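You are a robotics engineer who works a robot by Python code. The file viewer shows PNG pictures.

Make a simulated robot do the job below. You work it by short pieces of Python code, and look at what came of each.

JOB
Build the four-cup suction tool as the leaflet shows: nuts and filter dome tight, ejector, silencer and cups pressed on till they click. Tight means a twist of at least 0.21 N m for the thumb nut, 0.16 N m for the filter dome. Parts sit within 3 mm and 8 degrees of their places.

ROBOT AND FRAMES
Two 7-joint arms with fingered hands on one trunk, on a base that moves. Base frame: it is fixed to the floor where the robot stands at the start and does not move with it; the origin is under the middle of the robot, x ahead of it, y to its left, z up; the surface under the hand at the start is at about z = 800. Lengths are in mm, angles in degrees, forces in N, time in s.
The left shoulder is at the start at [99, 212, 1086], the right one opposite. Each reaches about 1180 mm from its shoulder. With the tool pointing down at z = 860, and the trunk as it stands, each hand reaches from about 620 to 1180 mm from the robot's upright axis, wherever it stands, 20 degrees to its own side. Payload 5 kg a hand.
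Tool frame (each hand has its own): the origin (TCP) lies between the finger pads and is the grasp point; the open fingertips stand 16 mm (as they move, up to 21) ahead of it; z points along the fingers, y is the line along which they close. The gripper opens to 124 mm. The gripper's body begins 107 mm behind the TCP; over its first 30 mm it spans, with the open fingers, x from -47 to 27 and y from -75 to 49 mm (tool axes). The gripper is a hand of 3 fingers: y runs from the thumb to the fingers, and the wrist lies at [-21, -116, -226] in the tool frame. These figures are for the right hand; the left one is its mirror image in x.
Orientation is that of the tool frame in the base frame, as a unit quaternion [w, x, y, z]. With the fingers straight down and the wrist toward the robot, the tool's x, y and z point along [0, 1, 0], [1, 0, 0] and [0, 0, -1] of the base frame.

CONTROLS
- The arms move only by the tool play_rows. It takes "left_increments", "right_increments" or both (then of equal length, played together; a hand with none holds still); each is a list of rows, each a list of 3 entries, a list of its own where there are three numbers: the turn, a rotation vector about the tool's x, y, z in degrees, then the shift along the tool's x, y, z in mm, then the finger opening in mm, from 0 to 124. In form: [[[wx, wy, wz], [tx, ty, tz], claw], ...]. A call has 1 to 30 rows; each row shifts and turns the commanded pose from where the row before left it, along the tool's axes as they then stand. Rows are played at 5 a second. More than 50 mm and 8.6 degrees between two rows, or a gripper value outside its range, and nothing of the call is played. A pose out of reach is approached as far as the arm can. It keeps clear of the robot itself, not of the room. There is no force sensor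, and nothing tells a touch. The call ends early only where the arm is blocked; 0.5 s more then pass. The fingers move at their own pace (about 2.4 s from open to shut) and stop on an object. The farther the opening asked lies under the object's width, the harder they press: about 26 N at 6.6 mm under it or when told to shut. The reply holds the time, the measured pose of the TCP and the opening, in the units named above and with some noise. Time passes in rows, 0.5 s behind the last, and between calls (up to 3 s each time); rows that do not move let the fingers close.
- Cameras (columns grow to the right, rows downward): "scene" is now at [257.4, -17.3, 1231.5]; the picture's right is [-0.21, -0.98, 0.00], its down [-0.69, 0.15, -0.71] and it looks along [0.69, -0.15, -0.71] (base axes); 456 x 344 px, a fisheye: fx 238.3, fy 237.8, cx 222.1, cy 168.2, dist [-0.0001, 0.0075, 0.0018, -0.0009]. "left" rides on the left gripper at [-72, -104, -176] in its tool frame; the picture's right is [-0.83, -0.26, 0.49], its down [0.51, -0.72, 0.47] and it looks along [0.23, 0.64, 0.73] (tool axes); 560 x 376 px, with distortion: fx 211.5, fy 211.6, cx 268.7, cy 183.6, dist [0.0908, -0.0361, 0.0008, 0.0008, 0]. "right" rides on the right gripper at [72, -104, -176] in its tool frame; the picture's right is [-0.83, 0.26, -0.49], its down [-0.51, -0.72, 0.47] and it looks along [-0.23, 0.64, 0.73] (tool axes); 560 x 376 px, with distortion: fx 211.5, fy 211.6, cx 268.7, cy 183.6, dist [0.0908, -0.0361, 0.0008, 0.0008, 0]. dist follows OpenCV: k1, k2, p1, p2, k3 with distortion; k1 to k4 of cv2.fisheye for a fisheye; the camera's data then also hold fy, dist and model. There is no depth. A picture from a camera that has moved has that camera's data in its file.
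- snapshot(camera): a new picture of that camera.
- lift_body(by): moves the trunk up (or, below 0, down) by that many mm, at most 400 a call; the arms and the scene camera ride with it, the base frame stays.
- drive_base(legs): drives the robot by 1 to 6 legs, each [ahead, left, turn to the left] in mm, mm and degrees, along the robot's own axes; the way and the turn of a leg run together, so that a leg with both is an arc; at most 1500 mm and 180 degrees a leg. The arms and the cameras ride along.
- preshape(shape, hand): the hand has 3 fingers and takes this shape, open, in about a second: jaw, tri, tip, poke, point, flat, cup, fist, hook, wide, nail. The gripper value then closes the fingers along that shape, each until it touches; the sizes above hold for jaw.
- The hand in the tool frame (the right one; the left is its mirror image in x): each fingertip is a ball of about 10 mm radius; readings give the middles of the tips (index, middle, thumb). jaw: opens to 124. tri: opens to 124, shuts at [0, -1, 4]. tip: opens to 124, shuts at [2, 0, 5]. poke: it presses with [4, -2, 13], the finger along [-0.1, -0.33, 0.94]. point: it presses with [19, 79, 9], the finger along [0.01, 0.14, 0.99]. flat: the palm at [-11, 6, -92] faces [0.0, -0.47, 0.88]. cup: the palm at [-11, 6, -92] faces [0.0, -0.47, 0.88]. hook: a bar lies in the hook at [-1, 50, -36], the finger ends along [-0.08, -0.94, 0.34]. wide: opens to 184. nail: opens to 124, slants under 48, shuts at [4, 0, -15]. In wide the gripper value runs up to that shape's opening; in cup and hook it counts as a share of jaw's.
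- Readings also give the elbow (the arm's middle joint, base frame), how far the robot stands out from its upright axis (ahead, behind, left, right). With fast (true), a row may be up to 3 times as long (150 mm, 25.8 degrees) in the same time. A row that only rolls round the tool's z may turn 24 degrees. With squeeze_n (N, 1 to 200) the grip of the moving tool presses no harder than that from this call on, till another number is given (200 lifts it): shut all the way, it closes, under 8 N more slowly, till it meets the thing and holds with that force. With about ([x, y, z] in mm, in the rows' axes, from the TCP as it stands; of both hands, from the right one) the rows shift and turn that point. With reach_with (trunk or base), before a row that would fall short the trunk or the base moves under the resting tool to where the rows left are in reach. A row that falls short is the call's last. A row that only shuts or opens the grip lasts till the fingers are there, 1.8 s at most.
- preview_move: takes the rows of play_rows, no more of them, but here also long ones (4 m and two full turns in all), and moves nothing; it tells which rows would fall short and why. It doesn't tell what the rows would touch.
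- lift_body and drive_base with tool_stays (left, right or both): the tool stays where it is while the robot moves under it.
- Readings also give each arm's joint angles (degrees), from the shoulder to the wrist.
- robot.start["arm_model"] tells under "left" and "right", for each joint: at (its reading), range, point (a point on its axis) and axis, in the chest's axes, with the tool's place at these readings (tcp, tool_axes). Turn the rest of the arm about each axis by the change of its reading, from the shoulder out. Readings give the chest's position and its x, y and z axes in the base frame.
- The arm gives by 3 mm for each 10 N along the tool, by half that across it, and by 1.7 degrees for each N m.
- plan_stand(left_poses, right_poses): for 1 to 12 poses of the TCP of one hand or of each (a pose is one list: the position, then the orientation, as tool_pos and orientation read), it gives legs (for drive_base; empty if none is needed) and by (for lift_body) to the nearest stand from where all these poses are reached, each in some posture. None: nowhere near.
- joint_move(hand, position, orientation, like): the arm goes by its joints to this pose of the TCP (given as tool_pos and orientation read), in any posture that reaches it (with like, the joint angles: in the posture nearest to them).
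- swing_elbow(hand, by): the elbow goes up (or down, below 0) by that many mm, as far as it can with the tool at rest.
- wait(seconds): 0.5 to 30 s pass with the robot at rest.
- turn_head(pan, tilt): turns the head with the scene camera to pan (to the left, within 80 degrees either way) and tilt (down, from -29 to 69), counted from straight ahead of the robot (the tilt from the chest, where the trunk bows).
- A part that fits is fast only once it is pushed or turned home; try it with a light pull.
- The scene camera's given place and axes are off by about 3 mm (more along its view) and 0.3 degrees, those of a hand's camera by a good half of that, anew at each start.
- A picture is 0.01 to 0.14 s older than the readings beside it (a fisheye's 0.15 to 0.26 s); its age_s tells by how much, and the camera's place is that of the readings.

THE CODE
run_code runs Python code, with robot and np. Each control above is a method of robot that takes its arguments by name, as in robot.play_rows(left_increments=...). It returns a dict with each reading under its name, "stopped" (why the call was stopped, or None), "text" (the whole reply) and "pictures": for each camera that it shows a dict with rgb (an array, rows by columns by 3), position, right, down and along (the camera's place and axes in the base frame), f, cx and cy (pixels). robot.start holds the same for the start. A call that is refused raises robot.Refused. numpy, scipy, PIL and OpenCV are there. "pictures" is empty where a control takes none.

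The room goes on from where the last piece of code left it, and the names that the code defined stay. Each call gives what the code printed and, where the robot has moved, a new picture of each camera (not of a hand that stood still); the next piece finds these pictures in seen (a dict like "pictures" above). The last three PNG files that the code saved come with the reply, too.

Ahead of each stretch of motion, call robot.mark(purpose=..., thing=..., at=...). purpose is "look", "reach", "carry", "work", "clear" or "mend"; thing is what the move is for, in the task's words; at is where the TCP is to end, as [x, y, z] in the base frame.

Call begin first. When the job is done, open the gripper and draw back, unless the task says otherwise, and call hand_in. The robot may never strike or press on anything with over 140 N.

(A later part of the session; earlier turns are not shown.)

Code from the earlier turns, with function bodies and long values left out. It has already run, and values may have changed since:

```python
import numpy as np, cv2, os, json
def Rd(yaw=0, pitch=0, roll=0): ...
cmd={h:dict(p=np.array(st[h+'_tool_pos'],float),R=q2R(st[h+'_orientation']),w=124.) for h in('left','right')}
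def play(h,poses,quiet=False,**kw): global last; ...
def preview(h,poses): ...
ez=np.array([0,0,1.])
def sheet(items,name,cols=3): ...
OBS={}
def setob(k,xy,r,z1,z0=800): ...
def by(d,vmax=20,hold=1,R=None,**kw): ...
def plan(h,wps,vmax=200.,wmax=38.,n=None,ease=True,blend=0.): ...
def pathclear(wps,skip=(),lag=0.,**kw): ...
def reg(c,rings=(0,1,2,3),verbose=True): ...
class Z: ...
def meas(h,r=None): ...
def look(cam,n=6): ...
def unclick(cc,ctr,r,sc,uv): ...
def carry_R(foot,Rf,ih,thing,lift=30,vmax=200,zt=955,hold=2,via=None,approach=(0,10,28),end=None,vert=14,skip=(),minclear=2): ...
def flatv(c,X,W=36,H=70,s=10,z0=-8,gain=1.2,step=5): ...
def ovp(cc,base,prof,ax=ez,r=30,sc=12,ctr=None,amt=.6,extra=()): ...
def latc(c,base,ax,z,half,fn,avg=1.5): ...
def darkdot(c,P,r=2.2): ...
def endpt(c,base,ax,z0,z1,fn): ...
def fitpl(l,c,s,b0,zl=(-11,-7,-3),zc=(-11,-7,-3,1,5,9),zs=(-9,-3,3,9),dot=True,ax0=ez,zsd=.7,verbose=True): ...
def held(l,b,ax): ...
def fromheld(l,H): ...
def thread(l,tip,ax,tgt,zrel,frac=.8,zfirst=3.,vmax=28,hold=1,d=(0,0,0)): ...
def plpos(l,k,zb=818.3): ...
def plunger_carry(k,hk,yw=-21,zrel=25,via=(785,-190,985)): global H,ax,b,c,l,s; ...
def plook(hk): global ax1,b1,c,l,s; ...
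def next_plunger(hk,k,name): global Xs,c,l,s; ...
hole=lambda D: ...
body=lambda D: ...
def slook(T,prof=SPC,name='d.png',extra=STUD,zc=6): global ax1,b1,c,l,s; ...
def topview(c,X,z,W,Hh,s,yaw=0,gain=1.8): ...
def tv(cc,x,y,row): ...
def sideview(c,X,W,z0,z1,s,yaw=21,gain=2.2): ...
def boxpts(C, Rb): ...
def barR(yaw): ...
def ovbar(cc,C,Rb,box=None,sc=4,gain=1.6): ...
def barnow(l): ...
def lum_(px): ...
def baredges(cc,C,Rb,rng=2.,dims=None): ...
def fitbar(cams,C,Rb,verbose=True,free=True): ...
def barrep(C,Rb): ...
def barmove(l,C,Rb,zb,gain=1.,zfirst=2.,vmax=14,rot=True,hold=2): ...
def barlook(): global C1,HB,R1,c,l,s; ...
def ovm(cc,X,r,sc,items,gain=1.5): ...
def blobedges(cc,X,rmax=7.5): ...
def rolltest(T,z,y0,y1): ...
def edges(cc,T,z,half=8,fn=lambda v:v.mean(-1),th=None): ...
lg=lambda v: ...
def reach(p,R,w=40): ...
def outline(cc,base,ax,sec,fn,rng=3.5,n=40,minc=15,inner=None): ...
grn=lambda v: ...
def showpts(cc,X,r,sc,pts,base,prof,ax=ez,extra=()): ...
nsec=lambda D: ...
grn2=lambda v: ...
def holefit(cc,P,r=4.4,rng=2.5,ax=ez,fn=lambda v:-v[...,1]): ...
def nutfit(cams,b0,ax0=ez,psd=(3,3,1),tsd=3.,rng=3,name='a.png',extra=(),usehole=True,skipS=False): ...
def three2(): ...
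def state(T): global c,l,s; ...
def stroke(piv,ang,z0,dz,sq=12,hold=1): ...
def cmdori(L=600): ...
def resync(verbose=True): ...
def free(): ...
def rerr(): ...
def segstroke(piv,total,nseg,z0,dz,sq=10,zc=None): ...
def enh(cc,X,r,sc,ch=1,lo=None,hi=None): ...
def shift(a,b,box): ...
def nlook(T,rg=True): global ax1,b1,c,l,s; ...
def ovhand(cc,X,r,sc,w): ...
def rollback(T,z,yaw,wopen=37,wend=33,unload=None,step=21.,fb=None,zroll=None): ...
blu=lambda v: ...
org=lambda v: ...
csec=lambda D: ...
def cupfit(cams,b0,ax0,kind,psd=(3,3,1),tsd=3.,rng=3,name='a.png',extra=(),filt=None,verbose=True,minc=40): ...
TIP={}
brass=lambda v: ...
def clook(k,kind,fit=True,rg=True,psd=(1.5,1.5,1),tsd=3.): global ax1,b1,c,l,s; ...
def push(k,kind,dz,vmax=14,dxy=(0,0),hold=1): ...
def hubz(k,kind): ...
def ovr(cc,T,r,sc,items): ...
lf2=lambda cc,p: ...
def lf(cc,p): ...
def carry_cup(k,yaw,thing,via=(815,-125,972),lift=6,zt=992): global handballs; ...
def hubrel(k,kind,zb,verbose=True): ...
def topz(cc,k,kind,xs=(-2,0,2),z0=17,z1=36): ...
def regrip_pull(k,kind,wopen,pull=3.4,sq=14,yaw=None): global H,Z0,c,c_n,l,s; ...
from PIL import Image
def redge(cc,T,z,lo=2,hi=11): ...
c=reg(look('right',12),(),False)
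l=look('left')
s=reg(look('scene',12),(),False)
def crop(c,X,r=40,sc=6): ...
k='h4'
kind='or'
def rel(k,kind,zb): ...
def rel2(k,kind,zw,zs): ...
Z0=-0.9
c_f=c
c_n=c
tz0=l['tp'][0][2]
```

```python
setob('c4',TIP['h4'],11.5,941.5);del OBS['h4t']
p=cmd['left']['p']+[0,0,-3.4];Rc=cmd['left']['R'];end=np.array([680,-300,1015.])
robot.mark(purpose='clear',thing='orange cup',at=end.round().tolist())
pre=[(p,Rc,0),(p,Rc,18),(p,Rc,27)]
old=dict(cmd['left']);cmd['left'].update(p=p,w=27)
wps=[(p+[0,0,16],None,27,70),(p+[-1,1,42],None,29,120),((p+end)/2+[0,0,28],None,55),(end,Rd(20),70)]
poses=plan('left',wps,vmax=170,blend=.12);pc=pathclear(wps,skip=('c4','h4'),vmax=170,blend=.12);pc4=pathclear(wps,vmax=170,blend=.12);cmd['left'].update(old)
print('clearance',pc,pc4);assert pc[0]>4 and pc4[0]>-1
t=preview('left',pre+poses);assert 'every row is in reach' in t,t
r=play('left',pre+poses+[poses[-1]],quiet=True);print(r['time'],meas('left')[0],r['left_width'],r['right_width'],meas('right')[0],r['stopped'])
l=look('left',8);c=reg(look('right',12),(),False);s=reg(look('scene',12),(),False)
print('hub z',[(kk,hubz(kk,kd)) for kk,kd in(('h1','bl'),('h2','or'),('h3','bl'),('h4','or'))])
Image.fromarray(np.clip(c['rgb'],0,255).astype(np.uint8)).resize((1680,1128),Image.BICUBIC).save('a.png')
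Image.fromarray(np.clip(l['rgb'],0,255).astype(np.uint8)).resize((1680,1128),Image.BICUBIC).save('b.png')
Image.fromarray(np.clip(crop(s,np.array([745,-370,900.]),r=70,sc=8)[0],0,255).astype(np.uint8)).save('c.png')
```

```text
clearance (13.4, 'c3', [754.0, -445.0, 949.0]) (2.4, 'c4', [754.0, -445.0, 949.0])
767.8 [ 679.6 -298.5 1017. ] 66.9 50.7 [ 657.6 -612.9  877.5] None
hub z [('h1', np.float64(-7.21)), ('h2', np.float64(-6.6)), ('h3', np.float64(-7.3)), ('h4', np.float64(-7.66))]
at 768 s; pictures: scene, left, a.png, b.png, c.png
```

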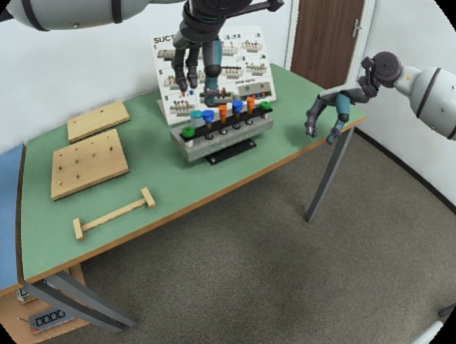

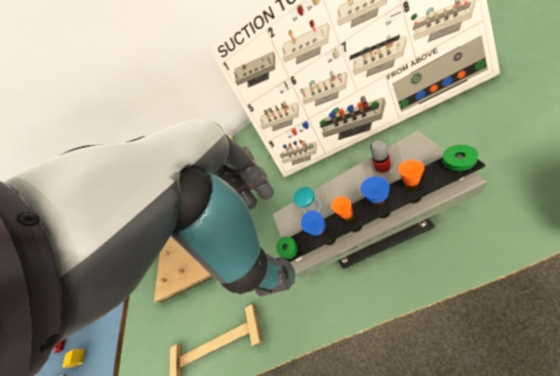

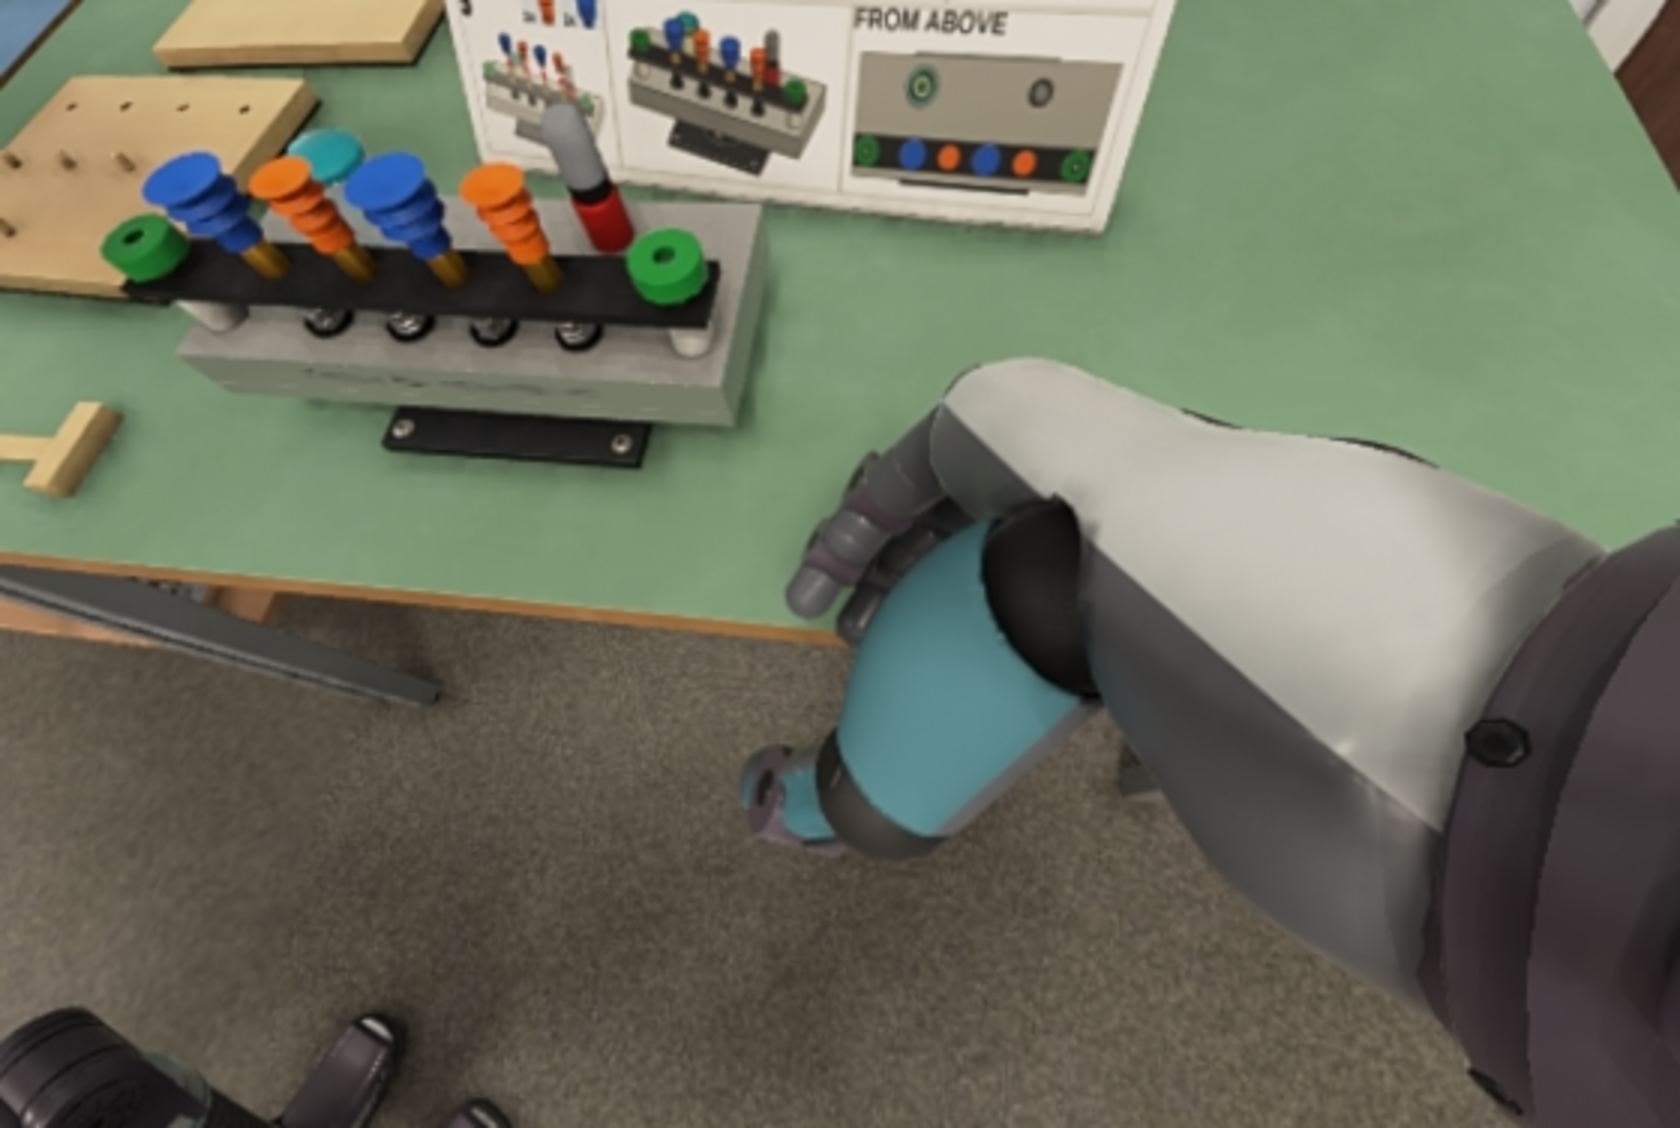

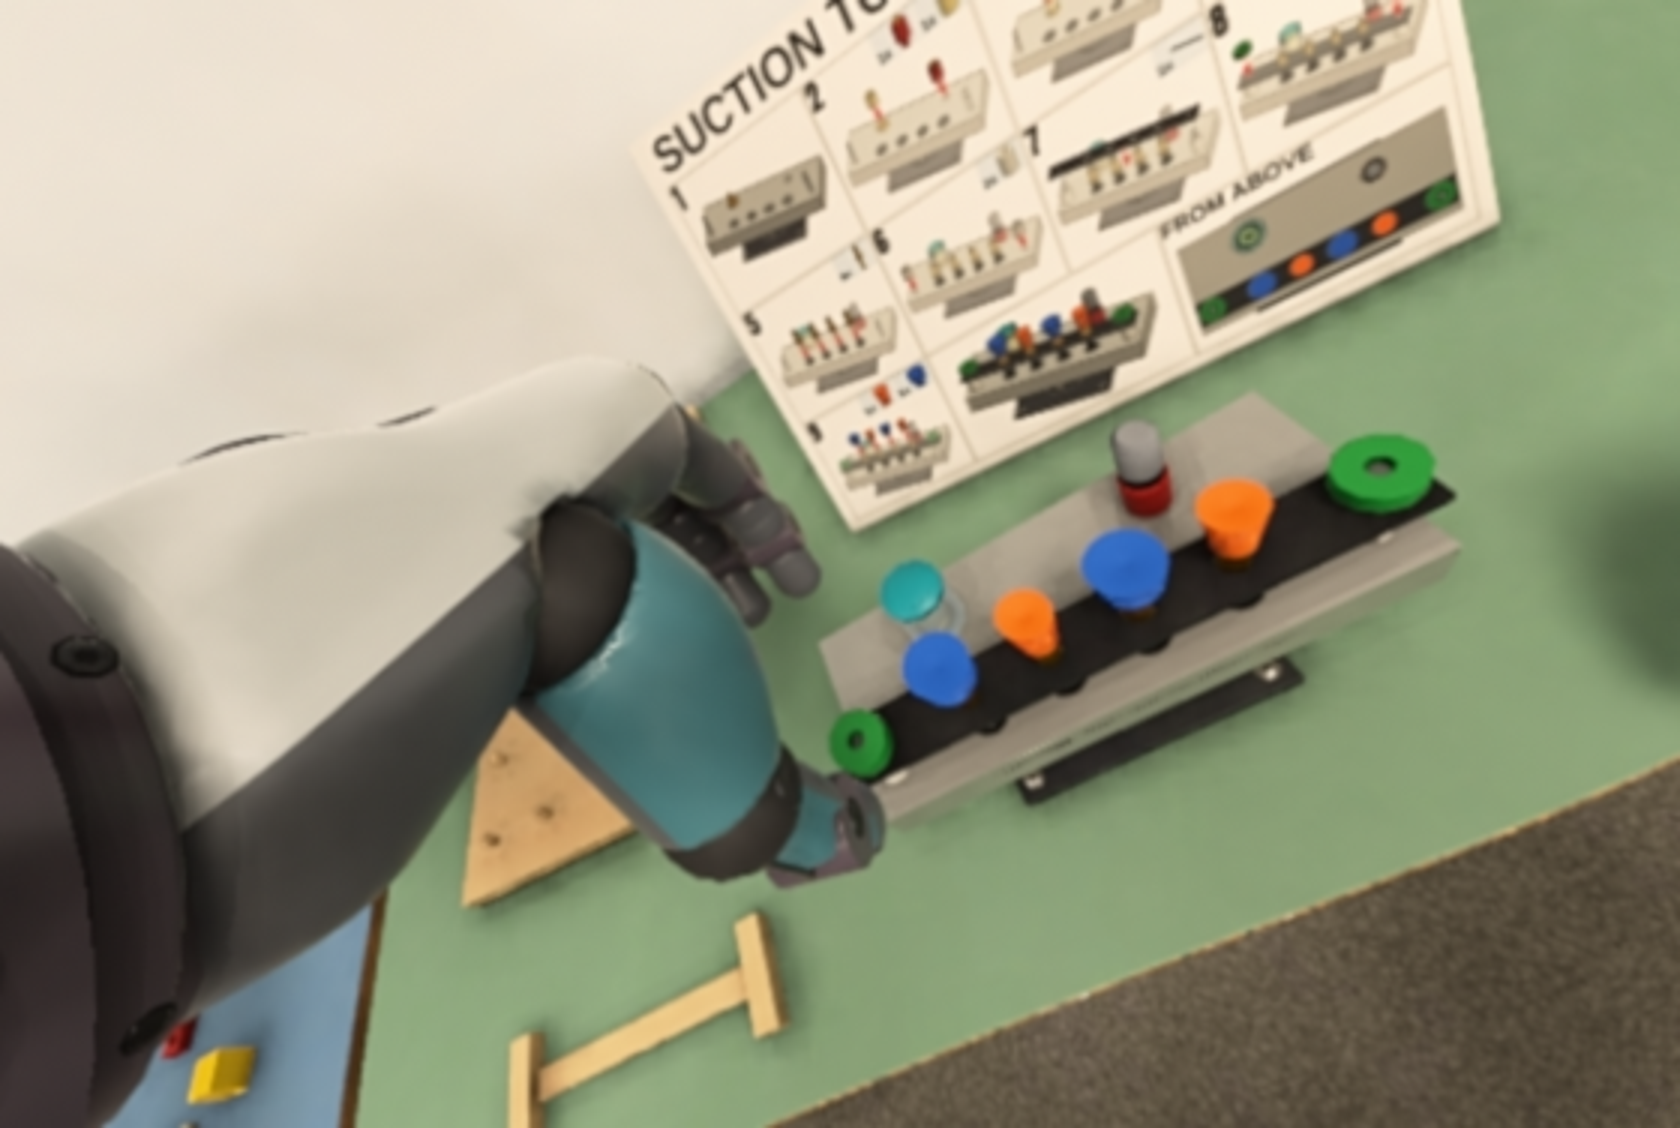

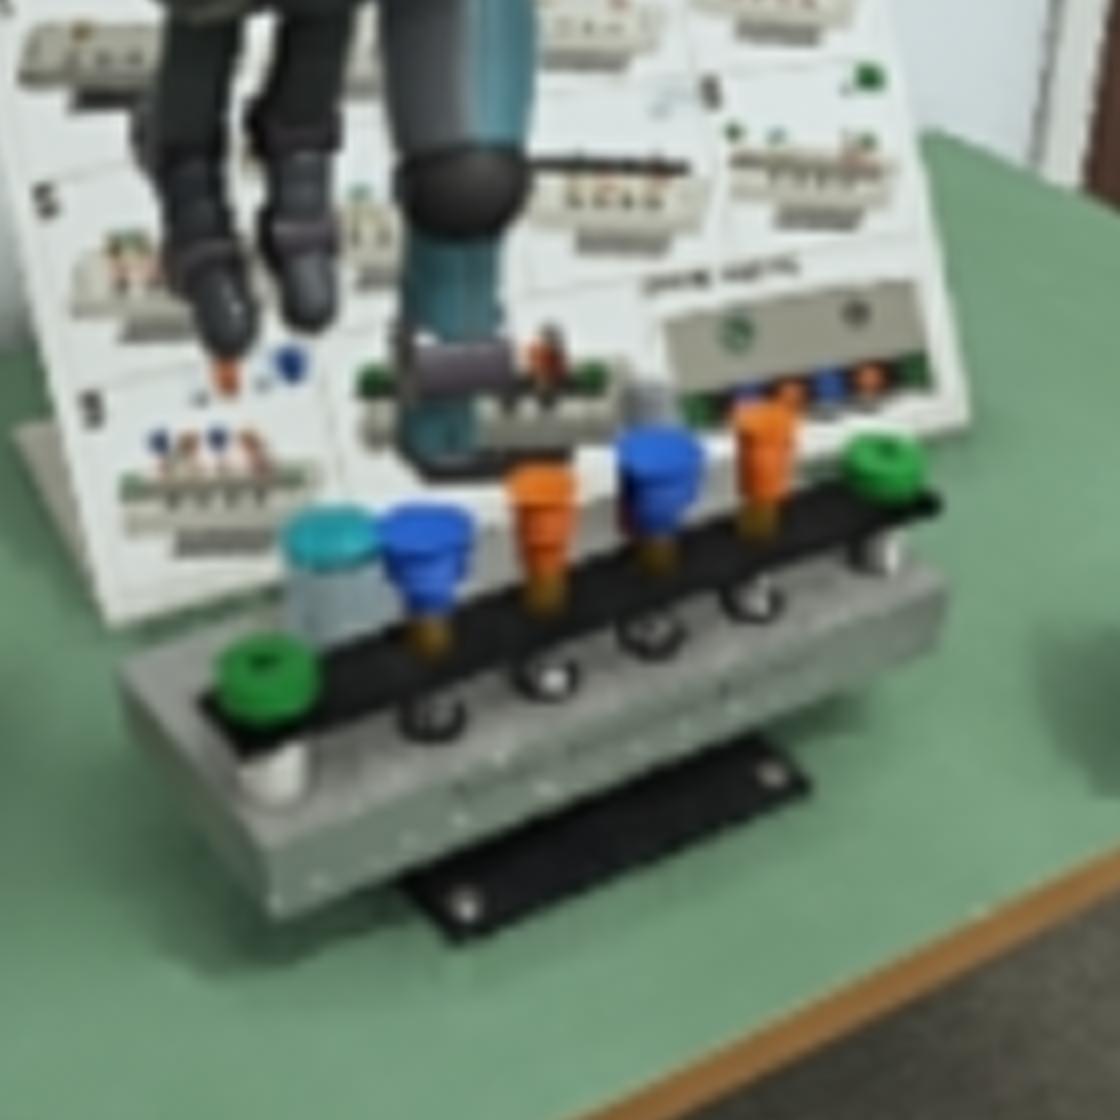

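```python
lr=reg(l,(),False);print('left reg shift',lr['tp'][0]-l['tp'][0])
if np.linalg.norm(lr['tp'][0]-l['tp'][0])>3.5: lr=l
for kk,kd in(('h1','bl'),('h2','or'),('h3','bl'),('h4','or')):
    b_,a_=cupfit((lr,c,s),TIP[kk]+[0,0,-7.3],ez,kd,psd=(2,2,1.5),tsd=5,verbose=False,name='c.png')
    print(kk,kd,'off',np.round(b_-TIP[kk]+[0,0,7.3],1).tolist(),'tilt',round(float(np.degrees(np.hypot(*a_[:2]))),1))
D_=np.r_[OBS['domeB'][0],885.];E_=np.r_[OBS['ejB'][0],895.]
print(OBS['domeB'],OBS['ejB'])
ims=[np.clip(crop(cc,X,r=r_,sc=sc_)[0],0,255).astype(np.uint8) for cc,X,r_,sc_ in((lr,D_,26,10),(s,D_,20,13),(c,E_,40,6))]
sheet([np.ascontiguousarray(i) for i in ims],'a.png',3)
sheet([flatv(c,(TIP['h2']+TIP['h3'])/2,W=190,H=130,s=8,z0=-70,gain=1.4)],'b.png',1)
```

```text
left reg shift [ 0.7 -0.4 -0.1]
h1 bl off [-0.2, 0.1, 0.5] tilt 0.9
h2 or off [-0.3, 0.5, 0.4] tilt 2.1
h3 bl off [-0.4, -0.5, 1.0] tilt 1.4
h4 or off [-1.0, -0.4, 0.5] tilt 2.0
(array([ 767.1, -299. ]), 17.5, 800, 909) (array([ 812.1, -416.2]), 11, 800, 925.5)
at 768 s; pictures: c.png, a.png, b.png
```

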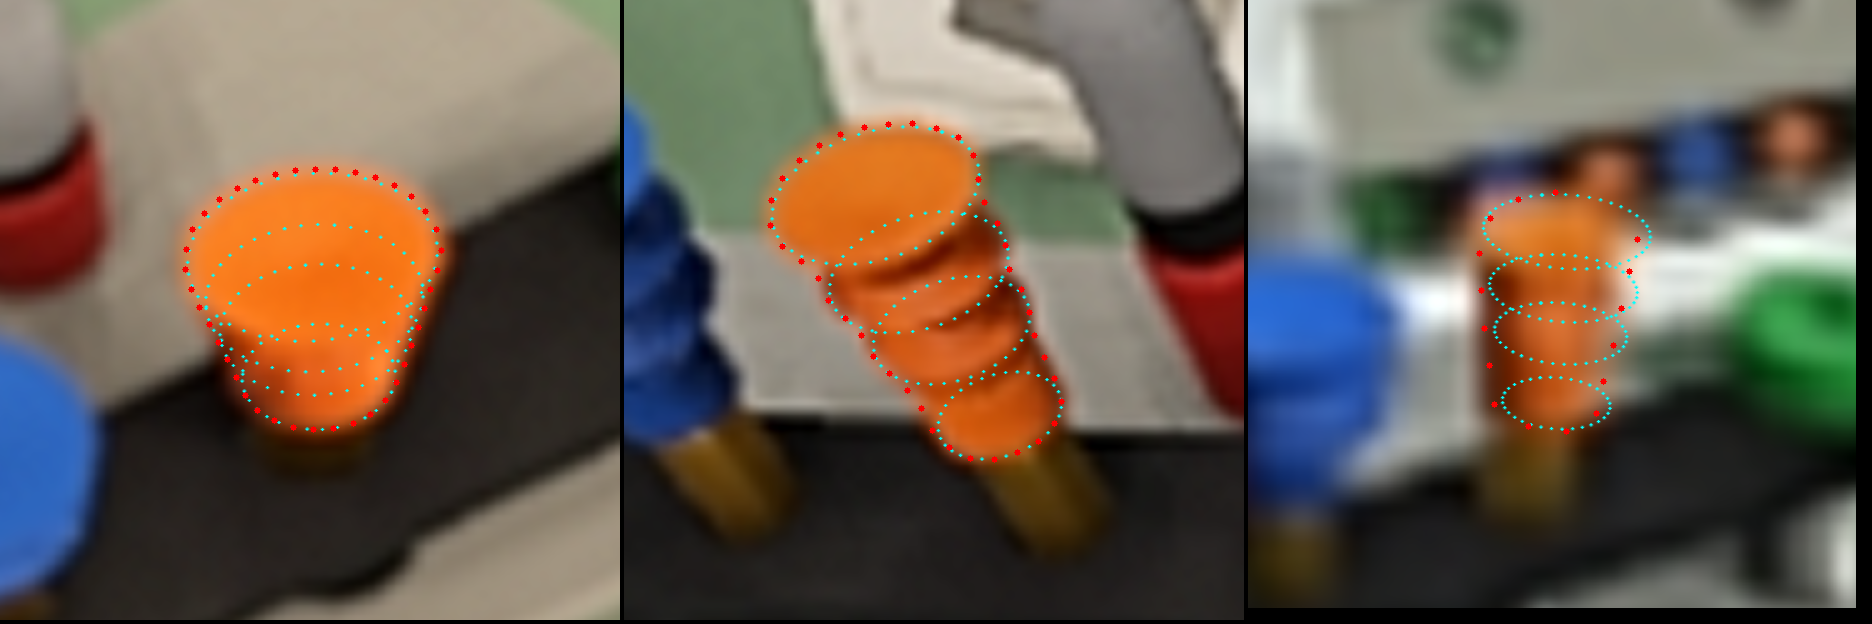

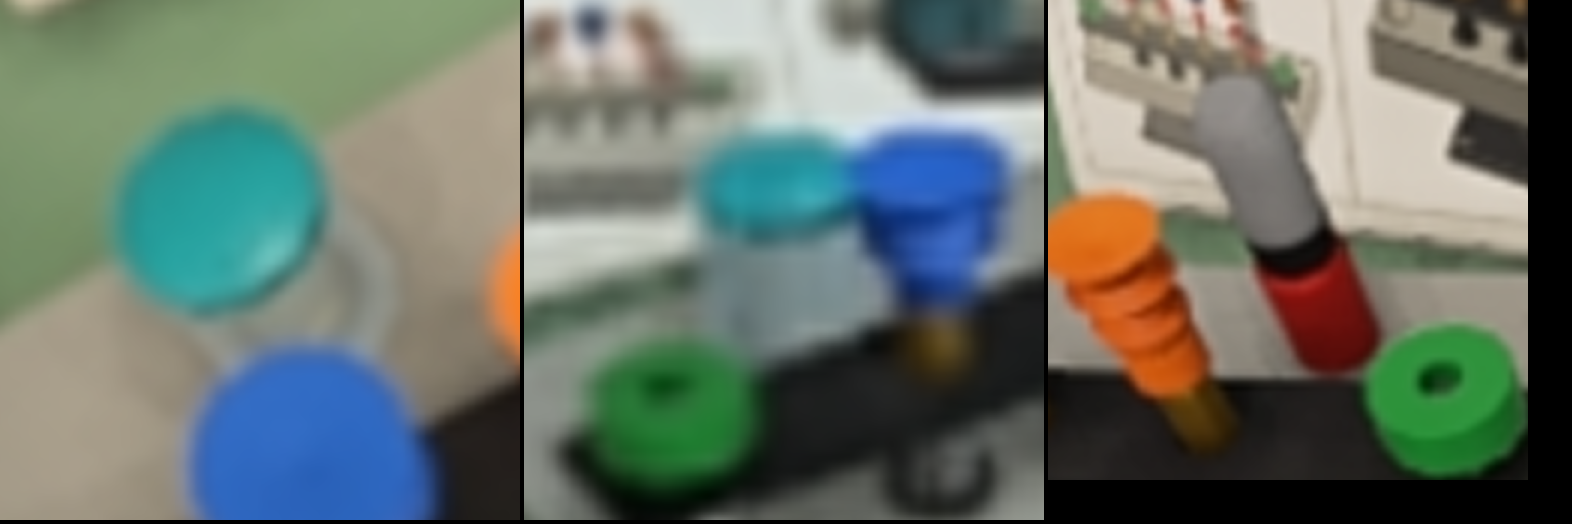

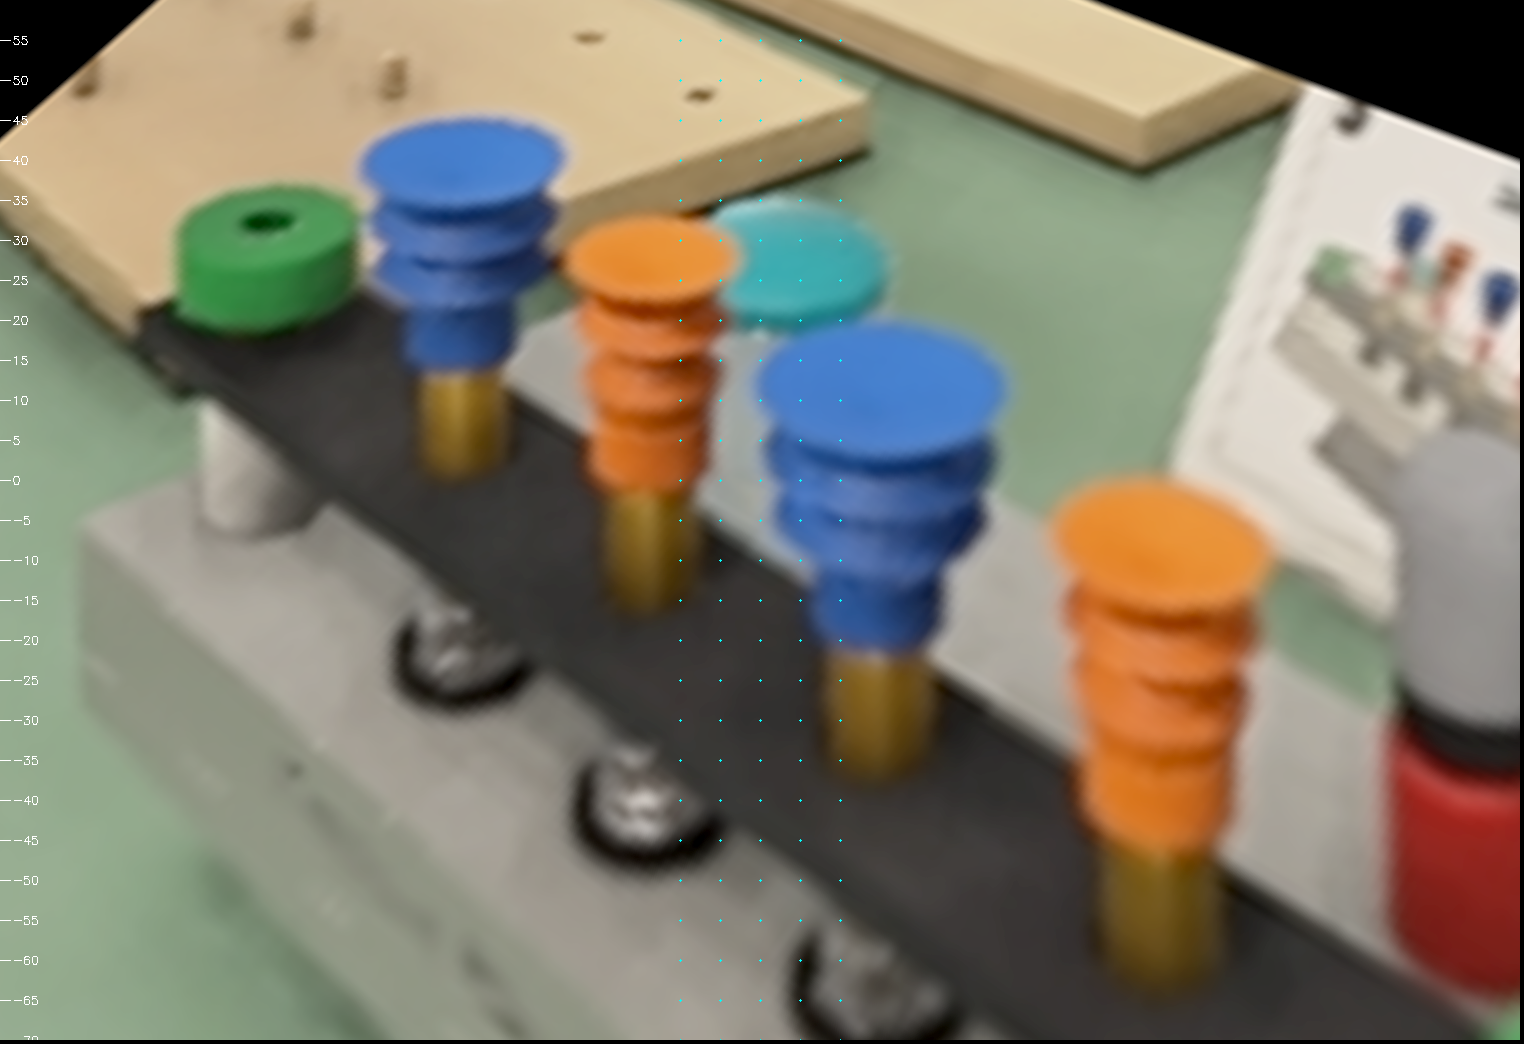

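Request:
hand_in()

```text
Handed in.
```

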